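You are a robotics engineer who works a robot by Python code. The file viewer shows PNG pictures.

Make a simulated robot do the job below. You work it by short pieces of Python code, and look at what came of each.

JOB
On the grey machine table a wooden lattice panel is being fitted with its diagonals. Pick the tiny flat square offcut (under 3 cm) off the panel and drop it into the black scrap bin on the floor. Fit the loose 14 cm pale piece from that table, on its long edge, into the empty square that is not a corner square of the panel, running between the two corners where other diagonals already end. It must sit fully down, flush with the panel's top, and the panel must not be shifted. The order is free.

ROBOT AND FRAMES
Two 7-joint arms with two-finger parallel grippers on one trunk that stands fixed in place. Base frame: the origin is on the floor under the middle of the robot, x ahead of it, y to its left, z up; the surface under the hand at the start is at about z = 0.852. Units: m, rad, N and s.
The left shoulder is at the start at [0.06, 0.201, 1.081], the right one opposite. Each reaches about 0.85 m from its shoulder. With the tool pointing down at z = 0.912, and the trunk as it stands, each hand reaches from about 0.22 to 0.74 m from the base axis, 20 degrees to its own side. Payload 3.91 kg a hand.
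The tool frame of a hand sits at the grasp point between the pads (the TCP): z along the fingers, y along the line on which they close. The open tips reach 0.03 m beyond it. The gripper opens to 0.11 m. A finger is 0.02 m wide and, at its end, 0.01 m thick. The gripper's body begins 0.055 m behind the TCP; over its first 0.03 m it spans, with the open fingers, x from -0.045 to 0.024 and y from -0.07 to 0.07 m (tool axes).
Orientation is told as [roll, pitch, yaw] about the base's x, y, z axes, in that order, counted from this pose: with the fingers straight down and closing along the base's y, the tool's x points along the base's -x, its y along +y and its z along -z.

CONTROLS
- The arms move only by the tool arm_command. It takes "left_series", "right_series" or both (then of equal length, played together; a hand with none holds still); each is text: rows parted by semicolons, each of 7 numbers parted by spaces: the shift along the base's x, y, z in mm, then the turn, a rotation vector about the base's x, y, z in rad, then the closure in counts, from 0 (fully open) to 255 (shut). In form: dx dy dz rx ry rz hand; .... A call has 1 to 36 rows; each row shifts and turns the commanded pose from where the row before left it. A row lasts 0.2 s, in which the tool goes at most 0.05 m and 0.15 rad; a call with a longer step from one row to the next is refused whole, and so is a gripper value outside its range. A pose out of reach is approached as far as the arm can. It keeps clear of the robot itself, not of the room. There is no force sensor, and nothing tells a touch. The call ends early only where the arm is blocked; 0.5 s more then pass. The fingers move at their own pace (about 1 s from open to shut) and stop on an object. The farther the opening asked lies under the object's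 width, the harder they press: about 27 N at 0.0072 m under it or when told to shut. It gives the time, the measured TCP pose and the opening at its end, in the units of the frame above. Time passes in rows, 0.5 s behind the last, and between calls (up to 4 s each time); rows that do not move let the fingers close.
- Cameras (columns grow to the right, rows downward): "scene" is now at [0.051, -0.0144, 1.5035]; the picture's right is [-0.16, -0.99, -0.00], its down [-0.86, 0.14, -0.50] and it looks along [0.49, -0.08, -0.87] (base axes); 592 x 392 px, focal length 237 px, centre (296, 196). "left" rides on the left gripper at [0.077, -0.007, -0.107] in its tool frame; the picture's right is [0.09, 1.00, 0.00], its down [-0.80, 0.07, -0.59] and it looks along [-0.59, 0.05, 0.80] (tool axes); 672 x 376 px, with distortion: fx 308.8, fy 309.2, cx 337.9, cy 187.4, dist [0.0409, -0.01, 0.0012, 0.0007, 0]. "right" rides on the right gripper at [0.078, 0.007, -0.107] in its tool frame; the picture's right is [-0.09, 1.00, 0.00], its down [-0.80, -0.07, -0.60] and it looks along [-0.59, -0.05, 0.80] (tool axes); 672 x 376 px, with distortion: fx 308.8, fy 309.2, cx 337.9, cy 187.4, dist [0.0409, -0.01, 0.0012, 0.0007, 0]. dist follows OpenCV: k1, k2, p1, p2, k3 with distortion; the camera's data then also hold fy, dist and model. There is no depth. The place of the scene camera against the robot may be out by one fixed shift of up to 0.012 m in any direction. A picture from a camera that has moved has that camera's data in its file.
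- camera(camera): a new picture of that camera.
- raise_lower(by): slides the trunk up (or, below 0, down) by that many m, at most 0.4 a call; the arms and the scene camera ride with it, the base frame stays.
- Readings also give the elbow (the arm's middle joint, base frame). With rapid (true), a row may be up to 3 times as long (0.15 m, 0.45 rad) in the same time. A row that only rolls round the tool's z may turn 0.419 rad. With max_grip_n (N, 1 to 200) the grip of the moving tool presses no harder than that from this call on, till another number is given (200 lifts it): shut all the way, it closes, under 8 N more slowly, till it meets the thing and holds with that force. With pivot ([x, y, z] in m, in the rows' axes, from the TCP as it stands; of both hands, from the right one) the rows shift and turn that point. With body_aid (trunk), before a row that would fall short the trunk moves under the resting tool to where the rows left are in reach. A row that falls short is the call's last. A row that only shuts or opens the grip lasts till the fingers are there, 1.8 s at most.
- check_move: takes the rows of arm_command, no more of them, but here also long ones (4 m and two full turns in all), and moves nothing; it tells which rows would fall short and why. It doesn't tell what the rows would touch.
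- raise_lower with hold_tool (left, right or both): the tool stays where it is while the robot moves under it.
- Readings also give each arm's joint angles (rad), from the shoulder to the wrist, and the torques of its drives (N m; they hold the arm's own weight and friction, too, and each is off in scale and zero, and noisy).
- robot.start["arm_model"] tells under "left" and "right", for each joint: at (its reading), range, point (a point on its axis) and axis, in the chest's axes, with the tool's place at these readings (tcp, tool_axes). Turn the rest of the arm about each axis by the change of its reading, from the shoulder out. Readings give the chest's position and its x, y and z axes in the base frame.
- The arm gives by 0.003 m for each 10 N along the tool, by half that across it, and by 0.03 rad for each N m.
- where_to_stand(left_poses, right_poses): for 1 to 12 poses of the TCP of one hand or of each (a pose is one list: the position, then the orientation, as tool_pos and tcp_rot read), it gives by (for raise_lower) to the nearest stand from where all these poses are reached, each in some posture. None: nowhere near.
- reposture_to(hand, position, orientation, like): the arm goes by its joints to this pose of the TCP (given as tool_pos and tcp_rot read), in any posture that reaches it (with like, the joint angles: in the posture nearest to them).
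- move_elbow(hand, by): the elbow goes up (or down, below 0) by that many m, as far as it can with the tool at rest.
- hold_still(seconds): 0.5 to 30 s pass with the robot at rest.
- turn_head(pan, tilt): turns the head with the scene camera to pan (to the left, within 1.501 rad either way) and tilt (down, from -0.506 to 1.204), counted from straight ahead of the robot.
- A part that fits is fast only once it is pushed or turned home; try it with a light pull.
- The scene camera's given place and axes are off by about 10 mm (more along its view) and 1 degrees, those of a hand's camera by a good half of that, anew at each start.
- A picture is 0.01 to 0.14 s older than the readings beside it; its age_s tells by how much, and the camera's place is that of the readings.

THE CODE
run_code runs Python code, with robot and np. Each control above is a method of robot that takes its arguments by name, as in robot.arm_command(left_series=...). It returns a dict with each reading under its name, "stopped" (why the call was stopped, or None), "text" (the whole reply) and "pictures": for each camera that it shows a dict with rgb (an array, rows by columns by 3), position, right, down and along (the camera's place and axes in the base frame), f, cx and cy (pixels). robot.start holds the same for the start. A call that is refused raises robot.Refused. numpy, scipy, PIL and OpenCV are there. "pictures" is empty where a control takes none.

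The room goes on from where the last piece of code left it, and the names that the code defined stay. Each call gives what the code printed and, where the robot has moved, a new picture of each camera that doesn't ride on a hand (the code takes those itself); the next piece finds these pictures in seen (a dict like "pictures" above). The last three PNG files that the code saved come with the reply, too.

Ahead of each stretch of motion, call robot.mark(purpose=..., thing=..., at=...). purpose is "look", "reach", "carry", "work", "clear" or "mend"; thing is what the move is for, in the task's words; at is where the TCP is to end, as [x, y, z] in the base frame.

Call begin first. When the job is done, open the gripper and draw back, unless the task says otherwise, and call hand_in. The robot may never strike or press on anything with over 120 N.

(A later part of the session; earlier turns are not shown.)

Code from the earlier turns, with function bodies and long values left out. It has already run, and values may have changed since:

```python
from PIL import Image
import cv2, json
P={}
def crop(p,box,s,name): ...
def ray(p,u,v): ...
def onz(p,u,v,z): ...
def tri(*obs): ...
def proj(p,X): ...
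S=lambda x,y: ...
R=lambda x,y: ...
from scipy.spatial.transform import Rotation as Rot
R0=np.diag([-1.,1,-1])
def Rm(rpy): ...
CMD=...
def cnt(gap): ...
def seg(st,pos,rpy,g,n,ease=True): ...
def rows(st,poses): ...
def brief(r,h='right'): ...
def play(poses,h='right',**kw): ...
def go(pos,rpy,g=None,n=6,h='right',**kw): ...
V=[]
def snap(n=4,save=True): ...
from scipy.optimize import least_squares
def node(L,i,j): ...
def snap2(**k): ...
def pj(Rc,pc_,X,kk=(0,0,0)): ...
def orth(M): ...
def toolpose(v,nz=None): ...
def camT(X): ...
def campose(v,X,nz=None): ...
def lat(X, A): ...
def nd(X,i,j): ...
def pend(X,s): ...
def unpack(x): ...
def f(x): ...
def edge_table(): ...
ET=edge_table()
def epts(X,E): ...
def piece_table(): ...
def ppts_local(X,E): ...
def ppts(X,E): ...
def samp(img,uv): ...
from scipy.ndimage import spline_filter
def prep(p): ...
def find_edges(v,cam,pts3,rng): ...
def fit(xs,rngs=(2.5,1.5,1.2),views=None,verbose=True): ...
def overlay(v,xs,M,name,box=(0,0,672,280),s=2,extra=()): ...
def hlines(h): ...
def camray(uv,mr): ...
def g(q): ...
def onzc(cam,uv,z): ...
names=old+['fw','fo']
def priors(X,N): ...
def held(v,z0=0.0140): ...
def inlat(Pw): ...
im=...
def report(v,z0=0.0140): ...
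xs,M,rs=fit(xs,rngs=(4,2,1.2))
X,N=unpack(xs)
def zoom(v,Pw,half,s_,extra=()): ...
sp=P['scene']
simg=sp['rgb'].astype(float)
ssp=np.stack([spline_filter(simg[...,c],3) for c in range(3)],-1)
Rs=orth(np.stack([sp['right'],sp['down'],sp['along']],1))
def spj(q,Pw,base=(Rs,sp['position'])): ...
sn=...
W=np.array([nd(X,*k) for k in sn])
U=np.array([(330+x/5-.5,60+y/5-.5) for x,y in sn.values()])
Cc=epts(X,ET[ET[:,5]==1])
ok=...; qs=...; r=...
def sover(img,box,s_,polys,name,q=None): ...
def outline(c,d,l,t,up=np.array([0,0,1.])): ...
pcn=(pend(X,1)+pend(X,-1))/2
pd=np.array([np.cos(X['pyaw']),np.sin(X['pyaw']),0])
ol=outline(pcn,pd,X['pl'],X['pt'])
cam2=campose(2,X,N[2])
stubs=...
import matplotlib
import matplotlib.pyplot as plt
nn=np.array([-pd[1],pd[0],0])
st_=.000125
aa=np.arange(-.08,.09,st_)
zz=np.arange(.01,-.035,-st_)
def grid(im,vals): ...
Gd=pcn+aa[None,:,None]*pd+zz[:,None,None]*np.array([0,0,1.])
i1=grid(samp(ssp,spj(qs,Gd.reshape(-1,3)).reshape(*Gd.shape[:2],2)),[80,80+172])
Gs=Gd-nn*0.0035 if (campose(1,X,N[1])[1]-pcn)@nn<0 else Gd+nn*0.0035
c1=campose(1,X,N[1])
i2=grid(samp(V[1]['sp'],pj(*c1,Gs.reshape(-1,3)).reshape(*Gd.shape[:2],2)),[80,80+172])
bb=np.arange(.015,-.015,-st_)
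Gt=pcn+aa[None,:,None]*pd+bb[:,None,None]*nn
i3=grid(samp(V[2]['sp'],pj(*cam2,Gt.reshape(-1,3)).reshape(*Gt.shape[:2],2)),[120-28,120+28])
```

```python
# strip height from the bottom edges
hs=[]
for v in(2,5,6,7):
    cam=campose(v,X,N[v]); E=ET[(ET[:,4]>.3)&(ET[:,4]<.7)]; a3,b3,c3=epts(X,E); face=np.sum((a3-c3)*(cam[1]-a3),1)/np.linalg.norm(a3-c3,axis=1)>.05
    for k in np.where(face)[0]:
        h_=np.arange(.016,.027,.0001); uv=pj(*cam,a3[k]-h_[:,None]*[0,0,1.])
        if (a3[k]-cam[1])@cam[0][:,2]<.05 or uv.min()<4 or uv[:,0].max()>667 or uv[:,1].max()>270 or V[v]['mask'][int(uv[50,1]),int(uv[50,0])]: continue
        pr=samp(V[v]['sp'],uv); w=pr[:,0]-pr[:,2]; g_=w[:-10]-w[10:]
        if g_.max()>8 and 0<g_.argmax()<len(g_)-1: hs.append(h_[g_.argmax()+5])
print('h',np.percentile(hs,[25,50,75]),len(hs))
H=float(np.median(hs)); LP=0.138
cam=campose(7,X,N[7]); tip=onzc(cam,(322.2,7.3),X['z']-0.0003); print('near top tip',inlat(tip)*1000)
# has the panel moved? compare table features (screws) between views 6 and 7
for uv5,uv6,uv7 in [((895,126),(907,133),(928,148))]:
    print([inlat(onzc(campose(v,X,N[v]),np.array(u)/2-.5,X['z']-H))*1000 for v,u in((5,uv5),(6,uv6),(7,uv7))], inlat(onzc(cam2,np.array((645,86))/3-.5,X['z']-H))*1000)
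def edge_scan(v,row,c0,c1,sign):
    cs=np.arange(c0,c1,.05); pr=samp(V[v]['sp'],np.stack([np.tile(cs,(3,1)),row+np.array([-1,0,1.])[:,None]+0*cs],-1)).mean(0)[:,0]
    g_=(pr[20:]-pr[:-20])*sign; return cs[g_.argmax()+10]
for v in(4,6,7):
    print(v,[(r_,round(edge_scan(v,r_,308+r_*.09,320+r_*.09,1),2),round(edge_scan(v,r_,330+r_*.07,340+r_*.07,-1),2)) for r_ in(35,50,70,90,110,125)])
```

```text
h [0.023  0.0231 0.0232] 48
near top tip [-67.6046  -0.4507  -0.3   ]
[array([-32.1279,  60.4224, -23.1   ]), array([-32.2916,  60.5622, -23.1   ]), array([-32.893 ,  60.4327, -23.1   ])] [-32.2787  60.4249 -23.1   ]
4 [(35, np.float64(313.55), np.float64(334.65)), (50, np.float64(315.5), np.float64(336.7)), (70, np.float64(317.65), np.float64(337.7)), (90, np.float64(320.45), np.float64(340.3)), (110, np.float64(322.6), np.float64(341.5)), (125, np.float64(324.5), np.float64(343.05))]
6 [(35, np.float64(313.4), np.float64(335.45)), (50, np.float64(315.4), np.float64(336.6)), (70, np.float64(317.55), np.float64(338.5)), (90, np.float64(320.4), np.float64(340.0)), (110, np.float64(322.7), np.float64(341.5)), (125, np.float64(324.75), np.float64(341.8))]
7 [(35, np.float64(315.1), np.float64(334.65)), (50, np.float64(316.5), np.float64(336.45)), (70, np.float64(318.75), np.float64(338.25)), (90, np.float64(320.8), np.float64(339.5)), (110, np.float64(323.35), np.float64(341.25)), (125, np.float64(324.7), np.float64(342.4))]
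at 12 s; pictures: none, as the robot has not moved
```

```python
def cellframe():
    A,B=nd(X,2,0),nd(X,1,1); c=(A+B)/2; d=(B-A)/np.linalg.norm(B-A); return c,np.stack([d,[-d[1],d[0],0],[0,0,1]],1)
c0,Rc0=cellframe(); th=0.175
t7,R7=toolpose(7,N[7])
Rp=Rc0@Rot.from_rotvec([0,-th,0]).as_matrix()   # piece axes: along, across, up; origin at the near top tip
PIN=(R7.T@(tip-t7),R7.T@Rp); print(PIN[0],PIN[1])
def tool_for(tipc,tilt,yaw_=0.):
    c0,Rc0=cellframe(); Rp=Rc0@Rot.from_euler('yz',[-tilt,yaw_]).as_matrix(); Rt=Rp@PIN[1].T; return c0+Rc0@np.array(tipc)-Rt@PIN[0],Rt
t6,R6=toolpose(6,N[6]); OFFP=V[6]['cmd'][0]-t6; OFFR=V[6]['cmd'][1]@R6.T
def cmd_for(*a,g=255):
    t,Rt=tool_for(*a); return [t+OFFP,Rot.from_matrix(OFFR@Rt@R0),g]
poses=[cmd_for([-.0676,-.0003,.0005],th),cmd_for([-.0677,-.0002,.005],th*.93),cmd_for([-.068,0,.012],th*.62),cmd_for([-.0686,0,.020],th*.26),cmd_for([-.069,0,.0245],th*.05),cmd_for([-.0691,0,.0257],0)]
for q in poses: print(q[0],q[1].as_euler('xyz'))
print(robot.check_move(right_series=rows(CMD['right'],poses))['text'])
robot.mark(purpose='mend',thing='loose 14 cm pale piece: level it over the empty square',at=poses[-1][0].round(4).tolist())
play(poses); snap2()
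xs,M,rs=fit(xs,rngs=(4,2,1.2)); X,N=unpack(xs)
Image.fromarray(np.hstack([np.array(Image.fromarray(V[v]['rgb']).crop((290,0,360,60)).resize((700,600),Image.BICUBIC)) for v in(7,8)])).save('b.png')
```

```text
[0.0619 0.0001 0.0233] [[-0.9855 -0.0032  0.1695]
 [-0.0043  1.     -0.0058]
 [-0.1695 -0.0064 -0.9855]]
[ 0.4082 -0.5598  0.9078] [-0.0041 -0.002   0.0071]
[ 0.4083 -0.5597  0.9116] [-0.004   0.0103  0.0071]
[ 0.4092 -0.5595  0.9152] [-0.0038  0.0645  0.0073]
[ 0.4097 -0.5595  0.9191] [-0.0036  0.1275  0.0074]
[ 0.4098 -0.5595  0.9213] [-0.0035  0.1643  0.0075]
[ 0.4098 -0.5595  0.9219] [-0.0035  0.173   0.0076]
every row is in reach
t 13.0 stopped None pos [0.4083, -0.5592, 0.9219] rot [-0.002, 0.172, 0.009] gap 0.0058
  cmd [ 0.4098 -0.5595  0.9219] [-0.0035  0.173   0.0076] q [0.693, 0.644, -0.007, 1.276, -0.412, 1.157, -0.52] tau [-4.0, -16.2, 1.3, -4.89, -0.09, 0.26, 0.06] chest [0.003, -0.0008, 1.08]
hx=-0.0017(0.0004) hy=-0.0004(0.0002) hz=0.0054(0.0007) hrx=-0.0008(0.0007) hry=0.0074(0.0007) hrz=0.0027(0.0016) x=0.4103(0.0005) y=-0.4848(0.0003) z=0.8842(0.0008) yaw=-2.3497(0.0015) pa=0.1059(0.0002) pb=0.1059(0.0002) t=0.0068(0.0000) h=0.0215(0.0200) px=0.3819(0.0005) py=-0.4030(0.0003) pyaw=0.7861(0.0018) pl=0.1321(0.0005) pt=0.0070(0.0001) pz=0.0000(0.0004) td=0.0069(0.0001) eb=0.1382(0.0286) fw=0.0095(0.0002) fo=0.0012(0.0002)
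[[ 0.0002 -0.0006 -0.0002 -0.0006 -0.0007 -0.0012]
 [ 0.0002  0.0001  0.0004  0.0001 -0.0004  0.0014]
 [-0.0008 -0.0008 -0.0002 -0.0006  0.0008 -0.0003]
 [ 0.0005  0.0005  0.0003  0.0001  0.0015  0.0001]
 [ 0.0005  0.0005  0.0001  0.      0.0008  0.0008]
 [-0.0009  0.      0.0006  0.0002  0.0003 -0.0025]
 [-0.0004 -0.     -0.0007 -0.0006  0.0003 -0.001 ]
 [-0.0002 -0.0001 -0.0003 -0.0002 -0.0006  0.0001]
 [ 0.0009  0.0004  0.     -0.0001 -0.0011  0.002 ]]
[(0, 'epts', 415, 0.05), (0, 'ppts', 19, 0.13), (1, 'epts', 330, 0.05), (1, 'ppts', 44, 0.19), (2, 'epts', 108, 0.06), (2, 'ppts', 44, 0.13), (3, 'epts', 40, 0.11), (3, 'ppts', 29, 0.2), (4, 'epts', 40, 0.1), (5, 'epts', 190, 0.07), (6, 'epts', 161, 0.07), (7, 'epts', 134, 0.06), (8, 'epts', 153, 0.07)]
at 13 s; pictures: scene, v8.png, b.png
```

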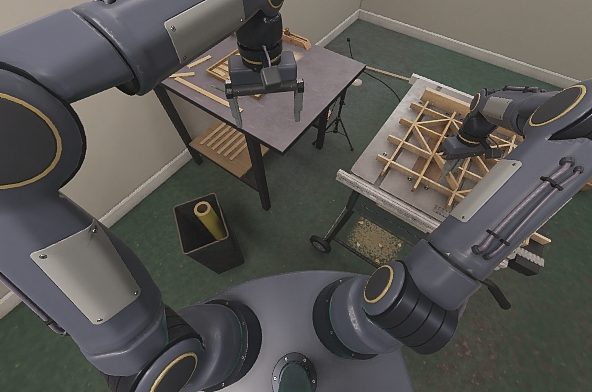

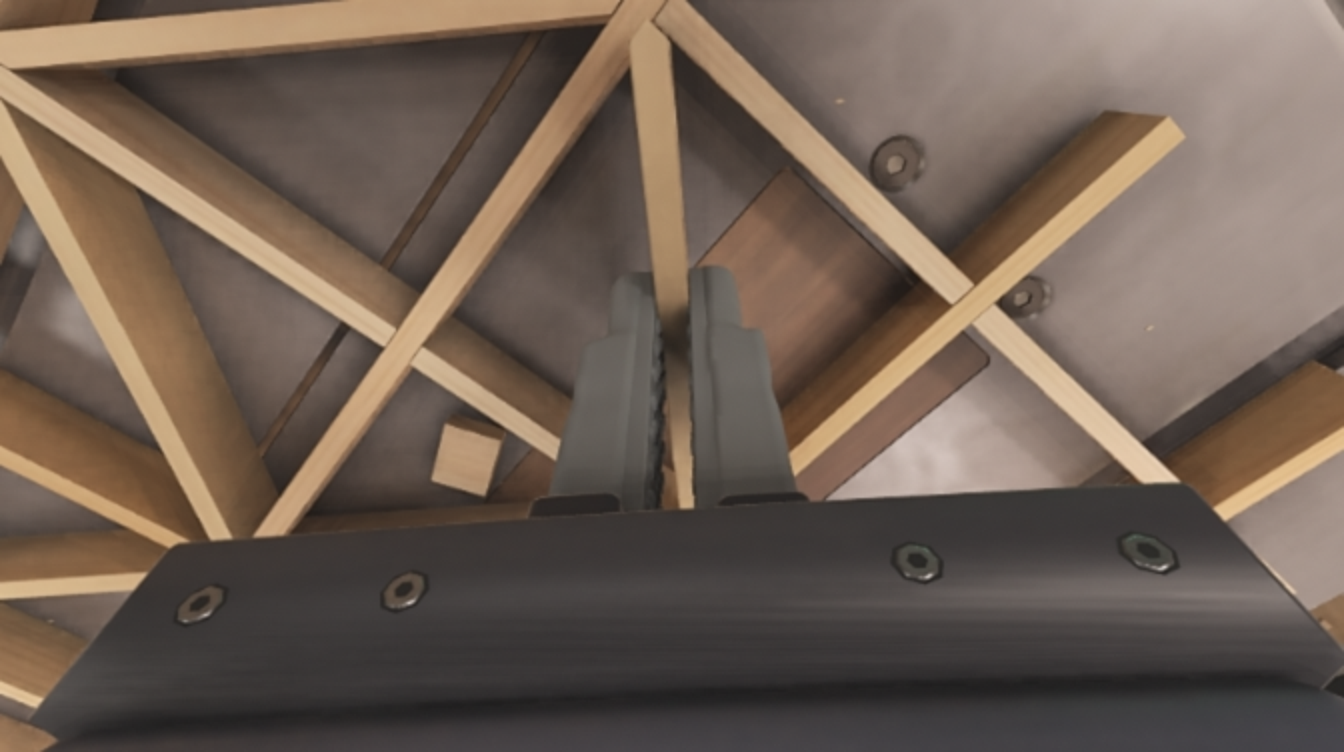

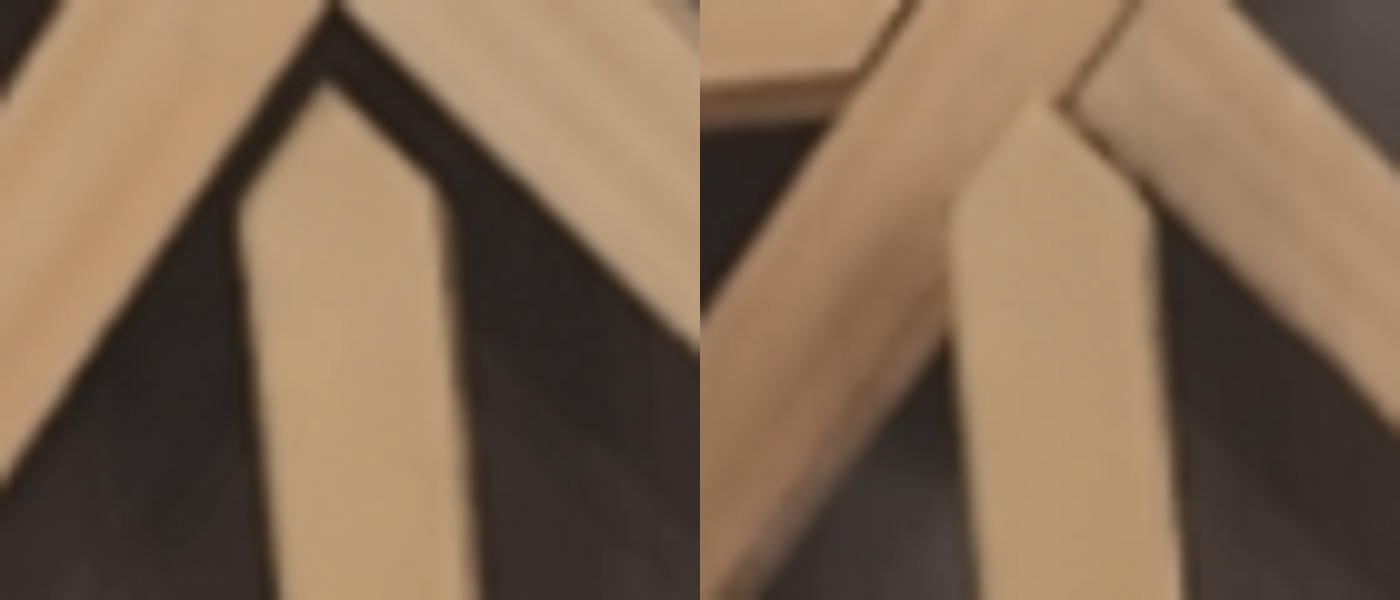

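```python
PIECE_VIEWS=[]
_pri=priors
def priors(X,N): return np.concatenate([_pri(X,N),[(X['px']-.382)/.01,(X['py']+.403)/.01,(X['pyaw']-.786)/.01,(X['pl']-.138)/.01]])
xs,M,rs=fit(xs,rngs=(1.2,),verbose=False); X,N=unpack(xs); print({k:round(float(X[k]),4) for k in names})
def topz(s_): return -np.clip((s_-0.091)/0.047,0,1)*0.0065
def pmodel(tipw,Rp,S_):
    # S_: rows (s, side, kind) kind 0 long edge, 1 tip face
    s_,sd,kd=S_.T; y=np.where(kd==0,0.0035,s_)*sd
    a=np.stack([s_,y,topz(s_)],1); b=a+np.stack([.001+0*s_,kd*sd*.001,0*s_],1); c=np.stack([np.maximum(s_,.005),0*s_,topz(s_)],1)
    return [tipw+q@Rp.T for q in(a,b,c)]
SS=np.array([(s_,sd,0) for s_ in np.arange(.006,.05,.002) for sd in(-1,1)]+[(s_,sd,1) for s_ in(.001,.0015,.002,.0025) for sd in(-1,1)]+[(s_,-1,0) for s_ in np.arange(.09,.125,.003)])
def scan(v,cam,pts,rng=2.):
    a,b,c=[pj(*cam,q) for q in pts]; t=b-a; t/=np.linalg.norm(t,axis=1)[:,None]; n=np.stack([-t[:,1],t[:,0]],1); n*=np.sign(np.sum((a-c)*n,1))[:,None]
    ss=np.arange(-rng-.5,rng+.51,.05); pr=samp(V[v]['sp'],a[:,None,None]+ss[None,:,None,None]*n[:,None,None]+np.array([-1,0,1])[None,None,:,None]*t[:,None,None]).mean(2)
    g_=np.linalg.norm(pr[:,:-20]-pr[:,20:],axis=2); k=g_.argmax(1); return a+ss[10:-10][k][:,None]*n,n,g_.max(1),(k>0)&(k<g_.shape[1]-1)&(a[:,1]<250)
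def fitpiece(v,q0,zs=0.0005,ts=0.005,show=False):
    cam=campose(v,X,N[v]); c0,Rc0=cellframe(); q=np.array(q0,float)
    PP=lambda q:(c0+Rc0@q[:3],Rc0@Rot.from_euler('yz',[-q[3],q[4]]).as_matrix())
    for rng in(2.5,1.5):
        m,n,g_,ok=scan(v,cam,pmodel(*PP(q),SS),rng); ok&=g_>8
        wt=np.where((SS[:,1]>0)&(SS[:,2]==0),.3,1.)
        f=lambda q:np.concatenate([((np.sum((pj(*cam,pmodel(*PP(q),SS)[0])-m)*n,1)+X['eb'])*wt)[ok]/.25,[(q[2]-q0[2])/zs,(q[3]-q0[3])/ts]])
        r=least_squares(f,q,x_scale=.001,loss='soft_l1'); q=r.x
    if show:
        res=np.sum((pj(*cam,pmodel(*PP(q),SS)[0])-m)*n,1)+X['eb']
        for sd,kd in((-1,0),(1,0),(-1,1),(1,1)): print(sd,kd,res[ok&(SS[:,1]==sd)&(SS[:,2]==kd)].round(2))
    Rp=Rot.from_euler('yz',[-q[3],q[4]]).as_matrix()
    print('view',v,'q',q,'near bottom',(q[:3]+Rp@[0,0,-H])*1000,'far bottom',(q[:3]+Rp@[LP,0,-H])*1000,'half',(X['pa']-X['t'])*2**.5*500)
    return q
def predict(v):
    t,Rt=toolpose(v,N[v]); c0,Rc0=cellframe(); Rp=Rc0.T@Rt@PIN[1]; return [*inlat(t+Rt@PIN[0]),np.arcsin(Rp[2,0]),np.arctan2(Rp[1,0],Rp[0,0])]
q7=fitpiece(7,[-.0676,-.0004,-.0003,.175,0],zs=.0001,ts=.002,show=True)
def setpin(v,q):
    global PIN
    t,Rt=toolpose(v,N[v]); c0,Rc0=cellframe(); PIN=(Rt.T@(c0+Rc0@q[:3]-t),Rt.T@Rc0@Rot.from_euler('yz',[-q[3],q[4]]).as_matrix())
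setpin(7,q7); print(np.array(predict(8))); q8=fitpiece(8,predict(8),show=True)
ims=[robot.camera(camera='scene')['pictures']['scene'] for i in range(8)]
SC=dict(ims[-1]); SC['rgb']=np.mean([i['rgb'] for i in ims],0).round().astype(np.uint8)
base=(orth(np.stack([SC['right'],SC['down'],SC['along']],1)),SC['position']); print(SC['position'],sp['position'])
crop(SC,(405,125,485,195),12,'a.png')
```

```text
{'hx': -0.0016, 'hy': -0.0004, 'hz': 0.0053, 'hrx': -0.0008, 'hry': 0.0073, 'hrz': 0.0026, 'x': 0.4102, 'y': -0.4848, 'z': 0.8844, 'yaw': -2.3496, 'pa': 0.1058, 'pb': 0.1059, 't': 0.0068, 'h': 0.0215, 'px': 0.382, 'py': -0.403, 'pyaw': 0.786, 'pl': 0.138, 'pt': 0.007, 'pz': 0.0, 'td': 0.0068, 'eb': 0.1502, 'fw': 0.0095, 'fo': 0.0012}
-1 0 [ 0.15  0.09 -0.06 -0.01 -0.16 -0.11  0.09 -0.06  0.04  0.04 -0.06 -0.06
 -0.21  0.09  0.04  0.04  0.04 -0.01 -0.21 -0.06  0.14  0.04 -0.16 -0.26
  0.04  0.09  0.14 -0.06]
1 0 [ 0.21 -0.24 -0.04 -0.84 -0.64 -0.89 -0.99 -0.99  0.16 -0.79 -0.34 -0.29
 -0.29 -0.59 -0.89 -0.19 -0.79 -0.09 -0.14  0.06  0.06  0.06]
-1 1 [-0.05 -0.05 -0.1  -0.05]
1 1 [0.01 0.06 0.06 0.11]
view 7 q [-0.0674 -0.0005 -0.0003  0.1751  0.0045] near bottom [-63.3561  -0.4704 -23.038 ] far bottom [72.5322  0.1383  1.0038] half 70.02529959726897
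[-0.0689 -0.0002  0.0258  0.0015  0.0039]
-1 0 [ 0.06 -0.19 -0.29 -0.24 -0.15 -0.35 -0.15 -0.   -0.1  -0.06 -0.21 -0.11
  0.04 -0.11  0.08  0.08  0.18  0.03  0.03  0.13 -0.03 -0.08 -0.36 -0.16
  0.24  0.14  0.19 -0.11]
1 0 [-0.79 -0.14 -0.48 -0.48 -0.73 -0.53 -0.82 -0.52 -0.67 -0.52 -0.32 -0.41
 -0.26 -0.56 -0.26  0.84 -0.35 -0.1  -0.   -0.5   0.3   0.55]
-1 1 [0.11 0.11 0.06 0.06]
1 1 [-0.18 -0.08 -0.08 -0.03]
view 8 q [-0.0684  0.0001  0.0271  0.0021  0.0025] near bottom [-68.3322   0.0923   4.0424] far bottom [69.6671  0.4305  4.3314] half 70.02529959726897
[ 0.0523 -0.0147  1.5036] [ 0.051  -0.0144  1.5035]
at 13 s; pictures: a.png
```

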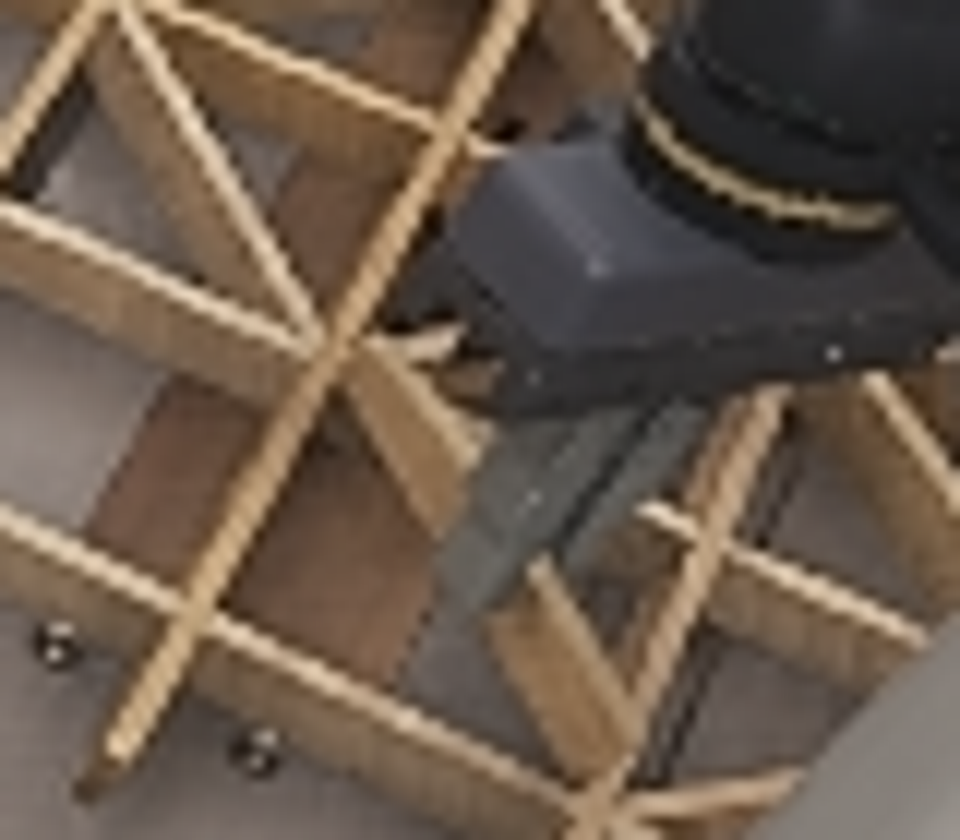

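```python
setpin(8,q8); t8,R8=toolpose(8,N[8]); print('offset now',V[8]['cmd'][0]-t8,'before',V[6]['cmd'][0]-toolpose(6,N[6])[0])
robot.mark(purpose='carry',thing='loose 14 cm pale piece into the empty square',at=[0.4075,-0.5595,0.896])
e=CMD['right'][1].as_euler('xyz')
go(CMD['right'][0]+[-0.0006,-0.0002,-0.0028],e+[0,0,-0.001],None,n=2); snap2(save=False)
xs,M,rs=fit(xs,rngs=(2,1.2),verbose=False); X,N=unpack(xs); setpin(8,fitpiece(8,q8,zs=.0001)); print(np.array(predict(9))); q9=fitpiece(9,predict(9),zs=.0002)
Image.fromarray(np.hstack([np.array(Image.fromarray(V[v]['rgb']).crop((290,0,360,60)).resize((700,600),Image.BICUBIC)) for v in(8,9)])).save('b.png')
```

```text
offset now [ 0.0029  0.0002 -0.    ] before [ 0.0028 -0.      0.0001]
t 13.6 stopped None pos [0.4085, -0.5591, 0.9205] rot [-0.002, 0.172, 0.009] gap 0.0058
  cmd [ 0.4092 -0.5597  0.9191] [-0.0035  0.173   0.0066] q [0.693, 0.648, -0.007, 1.278, -0.412, 1.152, -0.52] tau [-3.49, -16.41, 1.31, -4.74, -0.08, 0.08, 0.08] chest [0.003, -0.0008, 1.08]
view 8 q [-0.0683  0.0001  0.0272  0.0027  0.0022] near bottom [-68.2752   0.1013   4.0609] far bottom [69.7239  0.4092  4.4332] half 69.99322335491813
[-0.0683  0.0004  0.0249  0.0025  0.0026]
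view 9 q [-0.0683  0.0005  0.0249  0.0027  0.0022] near bottom [-68.2018   0.4561   1.8382] far bottom [69.7974  0.7549  2.2119] half 69.99322335491813
at 14 s; pictures: scene, b.png
```

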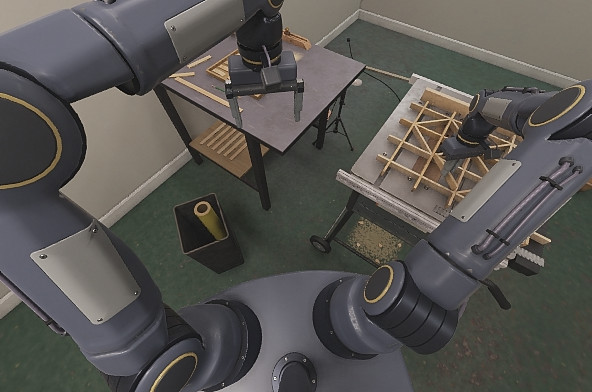

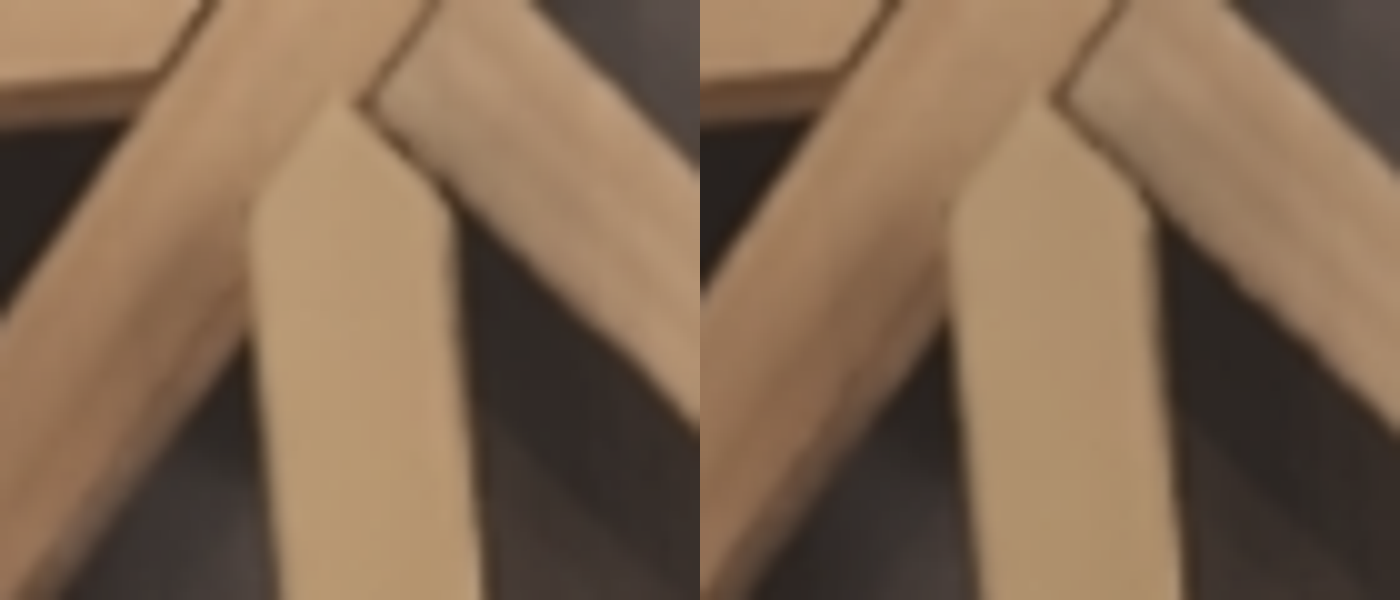

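```python
def measure(prev,qprev,rngs=(2,1.2),zs=.0002,ts=.005):
    global xs,X,N,M
    xs,M,rs=fit(xs,rngs=rngs,verbose=False); X,N=unpack(xs); v=len(V)-1
    setpin(prev,fitpiece(prev,qprev,zs=.0001,ts=.001)); print('predicted',np.array(predict(v))); return fitpiece(v,predict(v),zs=zs,ts=ts)
e=CMD['right'][1].as_euler('xyz')
go(CMD['right'][0]+[-0.0012,-0.0009,-0.0006],e+[0,0,-0.001],None,n=1); snap2(save=False)
q10=measure(9,q9)
Image.fromarray(np.hstack([np.array(Image.fromarray(V[v]['rgb']).crop((290,0,360,60)).resize((700,600),Image.BICUBIC)) for v in(9,10)])).save('b.png')
```

```text
t 14.1 stopped None pos [0.4075, -0.5595, 0.9202] rot [-0.002, 0.168, 0.01] gap 0.0058
  cmd [ 0.408  -0.5606  0.9185] [-0.0035  0.173   0.0056] q [0.696, 0.646, -0.007, 1.281, -0.412, 1.147, -0.522] tau [-3.95, -15.76, 1.02, -5.39, -0.18, 0.3, 0.07] chest [0.0029, -0.0007, 1.08]
view 9 q [-0.0683  0.0005  0.025   0.0027  0.0021] near bottom [-68.2198   0.4585   1.8526] far bottom [69.7793  0.7516  2.2276] half 70.01105372886572
predicted [-0.0693  0.      0.024   0.0045  0.0013]
view 10 q [-0.0693  0.      0.0241  0.0048  0.0016] near bottom [-69.2005   0.03     0.9509] far bottom [68.7977  0.2529  1.608 ] half 70.01105372886572
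at 14 s; pictures: scene, b.png
```

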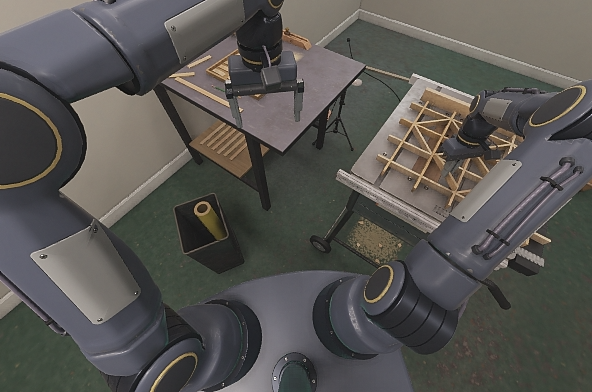

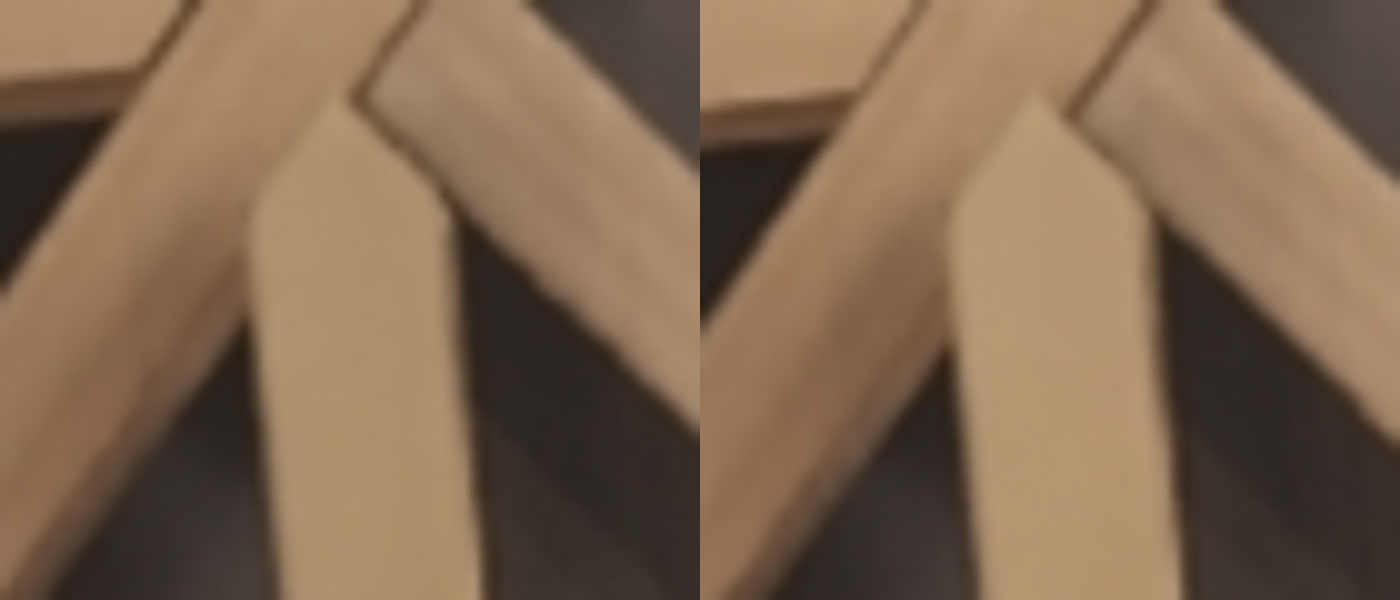

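```python
e=CMD['right'][1].as_euler('xyz')
go(CMD['right'][0]+[0,0,-0.006],e,None,n=3); snap2(save=False)
q11=measure(10,q10,rngs=(3,2,1.2),zs=.001,ts=.02)
Image.fromarray(np.hstack([np.array(Image.fromarray(V[v]['rgb']).crop((290,0,360,60)).resize((700,600),Image.BICUBIC)) for v in(10,11)])).save('b.png')
```

```text
t 14.9 stopped None pos [0.4069, -0.5598, 0.911] rot [-0.002, 0.17, 0.01] gap 0.0058
  cmd [ 0.408  -0.5606  0.9125] [-0.0035  0.173   0.0056] q [0.7, 0.658, -0.01, 1.285, -0.414, 1.131, -0.52] tau [-3.43, -16.14, 0.97, -4.71, -0.19, 0.16, 0.06] chest [0.003, -0.0008, 1.08]
view 10 q [-0.0693  0.      0.0241  0.0048  0.0016] near bottom [-69.2132   0.0345   0.9647] far bottom [68.7851  0.252   1.6236] half 70.02366048508168
predicted [-0.0697  0.0003  0.0173  0.003  -0.0001]
view 11 q [-0.0697  0.0004  0.0182  0.0024 -0.0004] near bottom [-69.6061   0.4037  -4.8808] far bottom [68.3935  0.3484 -4.5474] half 70.02366048508168
at 15 s; pictures: scene, b.png
```

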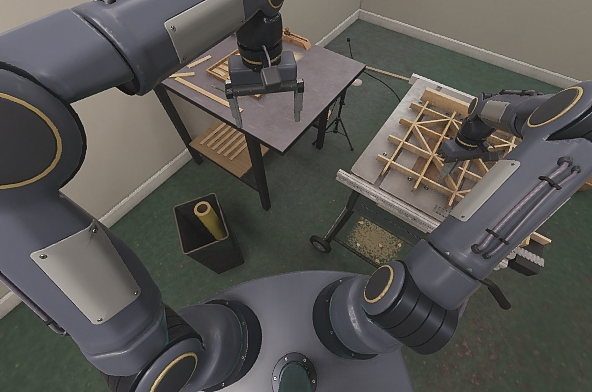

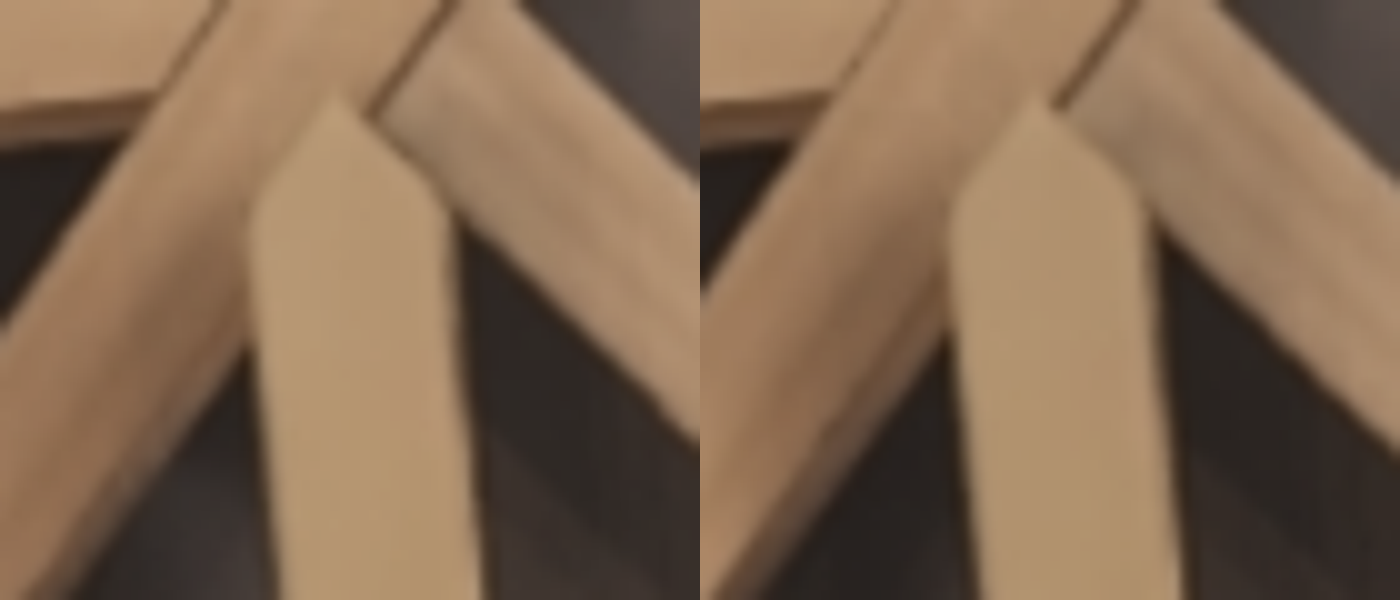

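```python
e=CMD['right'][1].as_euler('xyz')
go(CMD['right'][0]+[0.0006,-0.0003,-0.0175],e+[0,0.001,0],None,n=5); snap2()
q12=measure(11,q11,rngs=(3,2,1.2),zs=.001,ts=.02)
Image.fromarray(np.hstack([np.array(Image.fromarray(V[v]['rgb']).crop((290,0,360,60)).resize((700,600),Image.BICUBIC)) for v in(11,12)])).save('b.png')
ims=[robot.camera(camera='scene')['pictures']['scene'] for i in range(8)]
SC=dict(ims[-1]); SC['rgb']=np.mean([i['rgb'] for i in ims],0).round().astype(np.uint8)
crop(SC,(405,125,485,195),12,'a.png')
```

```text
t 16.3 stopped None pos [0.408, -0.5605, 0.8961] rot [-0.004, 0.174, 0.009] gap 0.0058
  cmd [ 0.4086 -0.5609  0.895 ] [-0.0035  0.174   0.0056] q [0.702, 0.689, -0.016, 1.281, -0.417, 1.107, -0.515] tau [-3.74, -14.88, 1.07, -4.4, -0.01, 0.21, 0.07] chest [0.0029, -0.0006, 1.0801]
view 11 q [-0.0696  0.0004  0.0182  0.0024 -0.0003] near bottom [-69.5808   0.4088  -4.8746] far bottom [68.4187  0.3682 -4.5415] half 70.00012937089774
predicted [-0.0689  0.0001  0.003  -0.0022  0.0003]
view 12 q [-0.0695 -0.0002  0.0012  0.0014  0.0012] near bottom [-69.5123  -0.1632 -21.9351] far bottom [ 68.4875  -0.0037 -21.7435] half 70.00012937089774
at 16 s; pictures: scene, v12.png, b.png, a.png
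```

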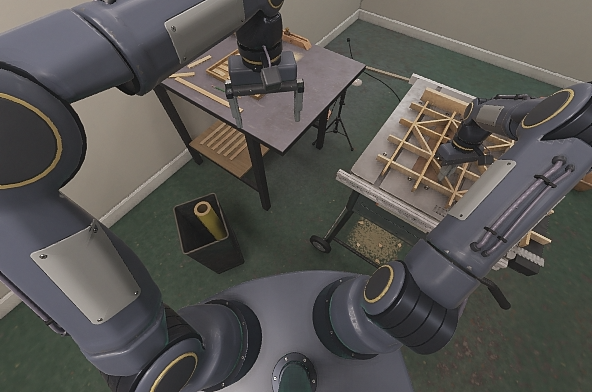

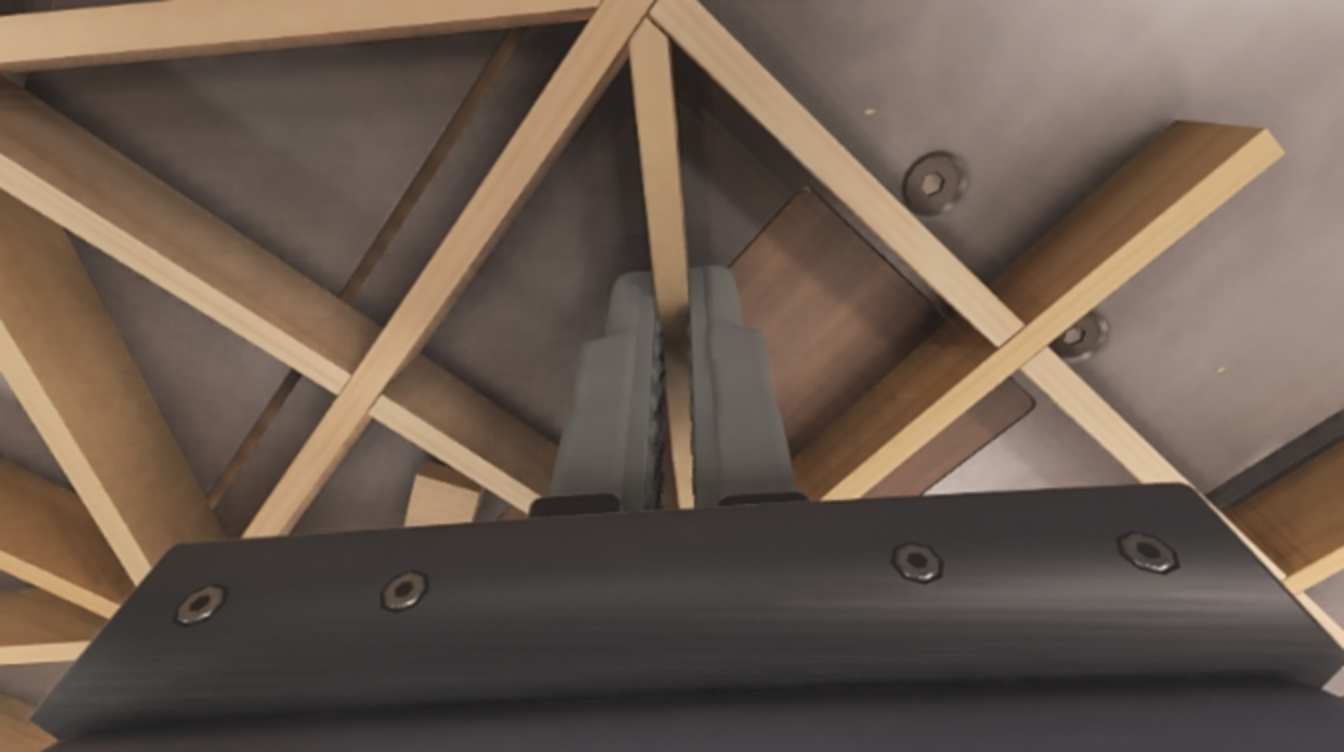

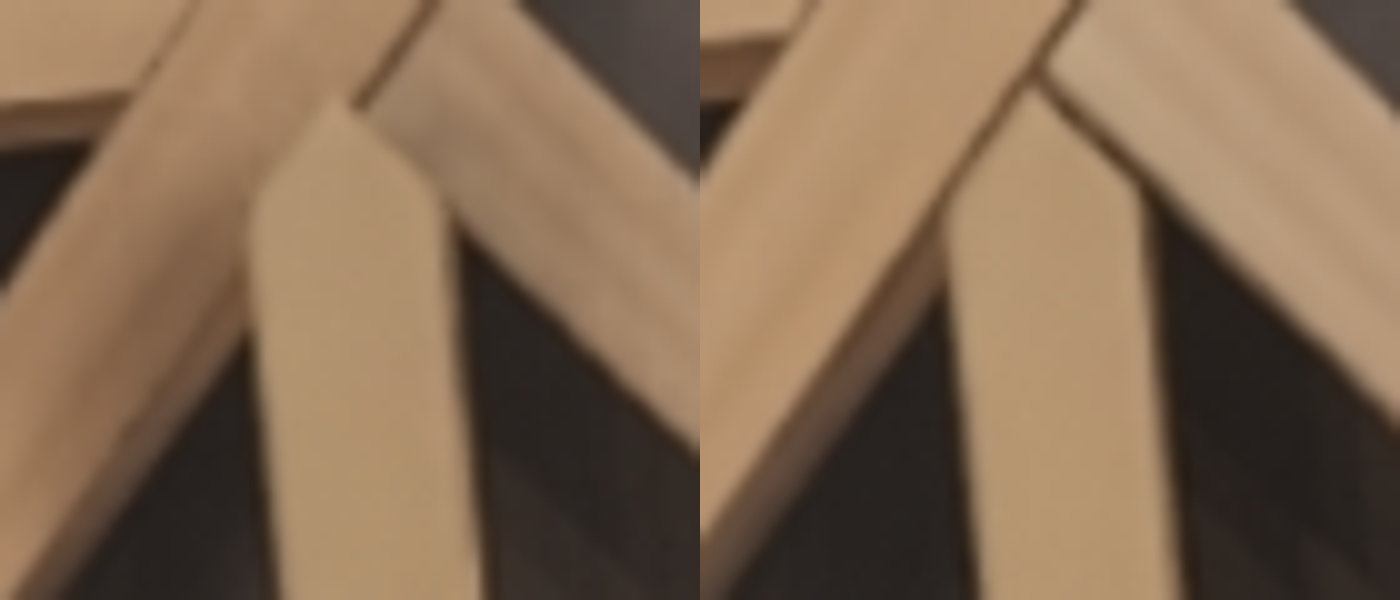

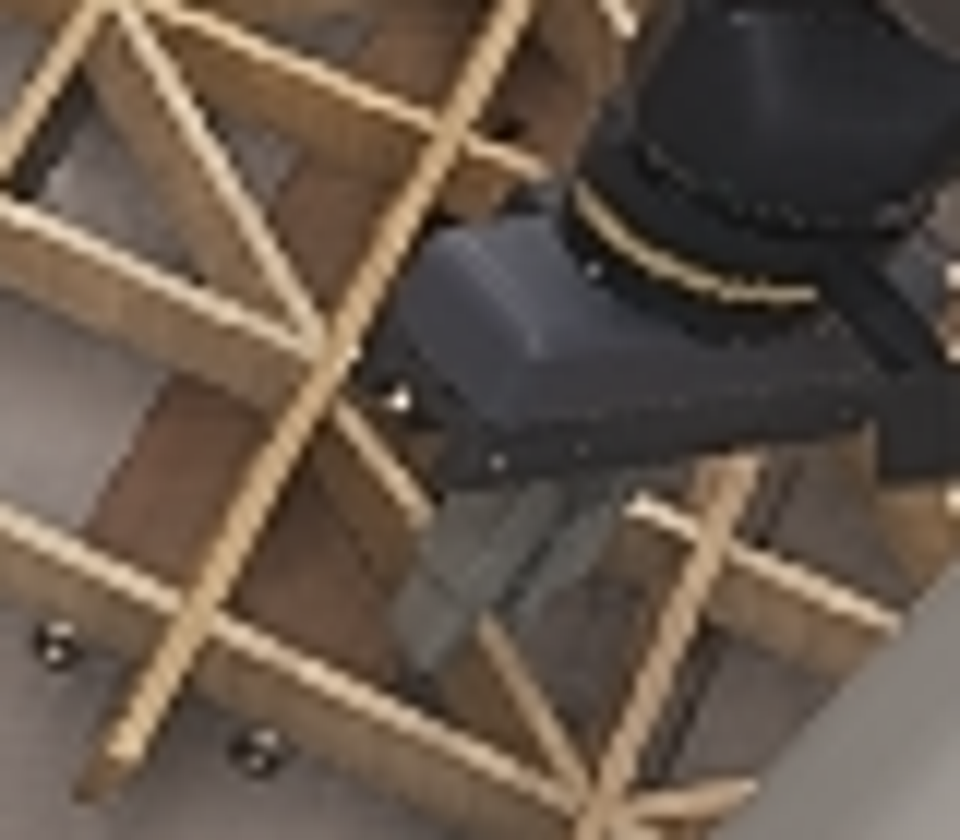

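```python
def sq(q):
    x,y,z,yw_,a,b=q; u=np.array([np.cos(yw_),np.sin(yw_),0]); w=np.array([-u[1],u[0],0]); c=np.array([x,y,z])
    A=[];B=[];C=[]
    for s_ in(-.6,-.2,.2,.6):
        for sd in(-1,1):
            A.append(c+u*a/2*sd+w*b/2*s_); B.append(A[-1]+w*.001); C.append(c+w*b/2*s_)
            A.append(c+w*b/2*sd+u*a/2*s_); B.append(A[-1]+u*.001); C.append(c+u*a/2*s_)
    return [np.array(k) for k in(A,B,C)]
cam=campose(5,X,N[5]); zt=X['z']-H
cs=[onzc(cam,(190+x/8-.5,150+y/8-.5),zt+.010) for x,y in[(315,303),(530,363),(481,560),(272,500)]]; print(np.array(cs))
r=least_squares(lambda h:pj(*cam,onzc(cam,(190+315/8-.5,150+303/8-.5),zt+h[0])-[0,0,h[0]])[0]-np.array([190+335/8-.5,150+265/8-.5]),[.01]); print('thick',r.x,r.fun)
u=cs[3]-cs[0]; qo=np.array([*np.mean(cs,0),np.arctan2(u[1],u[0]),np.linalg.norm(u),np.linalg.norm(cs[1]-cs[0])])
for rng in(2.5,1.5):
    Ms=[(campose(v,X,N[v]),scan(v,campose(v,X,N[v]),sq(qo),rng)) for v in(0,1,5,6,7,8,10)]
    r=least_squares(lambda q:np.concatenate([(np.sum((pj(*cam,sq(q)[0])-m)*n,1)+X['eb'])[ok&(g_>12)] for cam,(m,n,g_,ok) in Ms]),qo,x_scale=.001,loss='soft_l1',f_scale=.15); qo=r.x
print(qo,'above table',qo[2]-zt,np.median(abs(r.fun)))
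def plan_img(c,yw_,gap,name,ft=0.0105):
    s_=6000; im=np.full((900,1000,3),255,np.uint8); T=lambda P_:np.round(np.stack([500-(P_[:,1]-qo[1])*s_,450-(P_[:,0]-qo[0])*s_],1)).astype(np.int32)
    def rect(c,u,a,b):
        u=u/np.linalg.norm(u); w=np.array([-u[1],u[0],0]); return np.array([c+u*a/2*i+w*b/2*j for i,j in((1,1),(1,-1),(-1,-1),(-1,1))])
    for A,B in(((2,1),(1,1)),((2,1),(2,2)),((1,1),(2,2))):
        A,B=nd(X,*A),nd(X,*B); cv2.fillPoly(im,[T(rect((A+B)/2,B-A,np.linalg.norm(B-A),.007))],(200,160,100))
    cv2.fillPoly(im,[T(rect(qo[:3],np.array([np.cos(qo[3]),np.sin(qo[3]),0]),qo[4],qo[5]))],(230,120,60))
    u=np.array([np.cos(yw_),np.sin(yw_),0]); w=np.array([-u[1],u[0],0])
    for sd in(-1,1):
        cv2.polylines(im,[T(rect(c+w*sd*(gap/2+ft/2),u,.02,ft))],True,(0,0,255),2)
        cv2.polylines(im,[T(rect(c+w*sd*(gap/2+.008),u,.022,.016))],True,(0,200,0),1)
    Image.fromarray(im).save(name)
plan_img(qo[:3],qo[3],0.029,'a.png')
```

```text
[[ 0.4426 -0.6357  0.8713]
 [ 0.4502 -0.6197  0.8713]
 [ 0.4714 -0.6292  0.8713]
 [ 0.463  -0.6455  0.8713]]
thick [0.0057] [-0.126  -0.0621]
[ 0.4592 -0.634   0.8681 -0.4352  0.0232  0.0181] above table 0.006816002254004361 0.10004811853402248
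at 16 s; pictures: a.png
```

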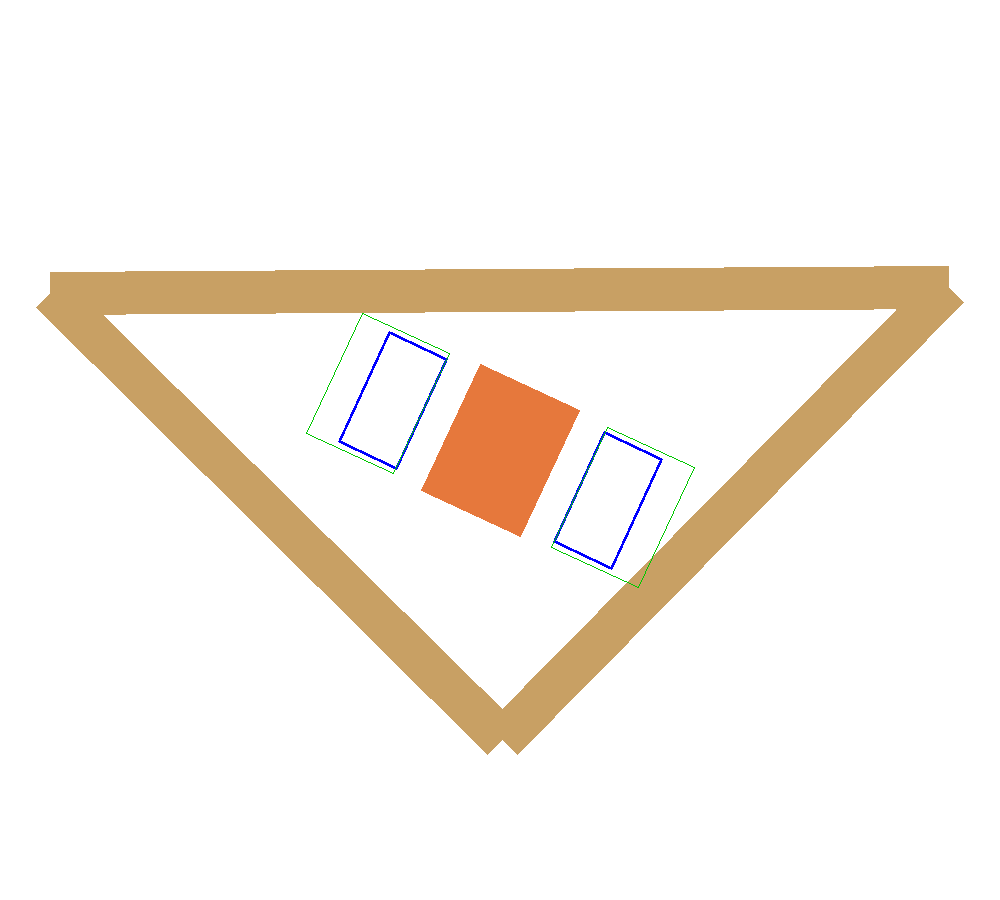

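```python
mt,mr=camT(X)
def onx(uv,x):
    d=camray(uv,mr); return mt+d*(x-mt[0])/d[0]
# view 2 crop (240,110) x6, gap 0.045
for nm,uv in [('tip in',(882,125)),('tip out',(985,118)),('round',(1030,165)),('step in',(1075,290)),('step out',(1155,303)),('up',(1200,400)),('L tip out',(200,178)),('L round',(155,215)),('L step in',(100,370)),('L step out',(25,392))]:
    for x in(0.0095,):
        q=onx((240+uv[0]/6-.5,110+uv[1]/6-.5),x); print(nm,'beyond pad %.1f  above tip %.1f'%((abs(q[1])-.0225)*1000,(0.03-q[2])*1000))
box=(370,115,490,255); s_=7
im=np.array(Image.fromarray(V[2]['rgb']).crop(box).resize((120*s_,140*s_),Image.BICUBIC))
im=np.clip(im*1.6,0,255).astype(np.uint8)
for z in(.03,.025,.02,.015,.01,.005,0,-.01):
    for y in(0,.005,.01,.015):
        q=pj(mr,mt,[.0095,.0225+y,z])[0]; cv2.circle(im,tuple(((q+.5-box[:2])*s_).astype(int).tolist()),3,(255,0,0),-1)
Image.fromarray(im).save('a.png')
```

```text
tip in beyond pad 1.3  above tip 0.1
tip out beyond pad 9.2  above tip 0.4
round beyond pad 11.0  above tip 8.7
step in beyond pad 10.6  above tip 26.7
step out beyond pad 15.2  above tip 29.1
up beyond pad 15.2  above tip 40.3
L tip out beyond pad 8.0  above tip -0.7
L round beyond pad 10.5  above tip 5.1
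L step in beyond pad 10.1  above tip 27.1
L step out beyond pad 14.7  above tip 29.2
at 16 s; pictures: a.png
```

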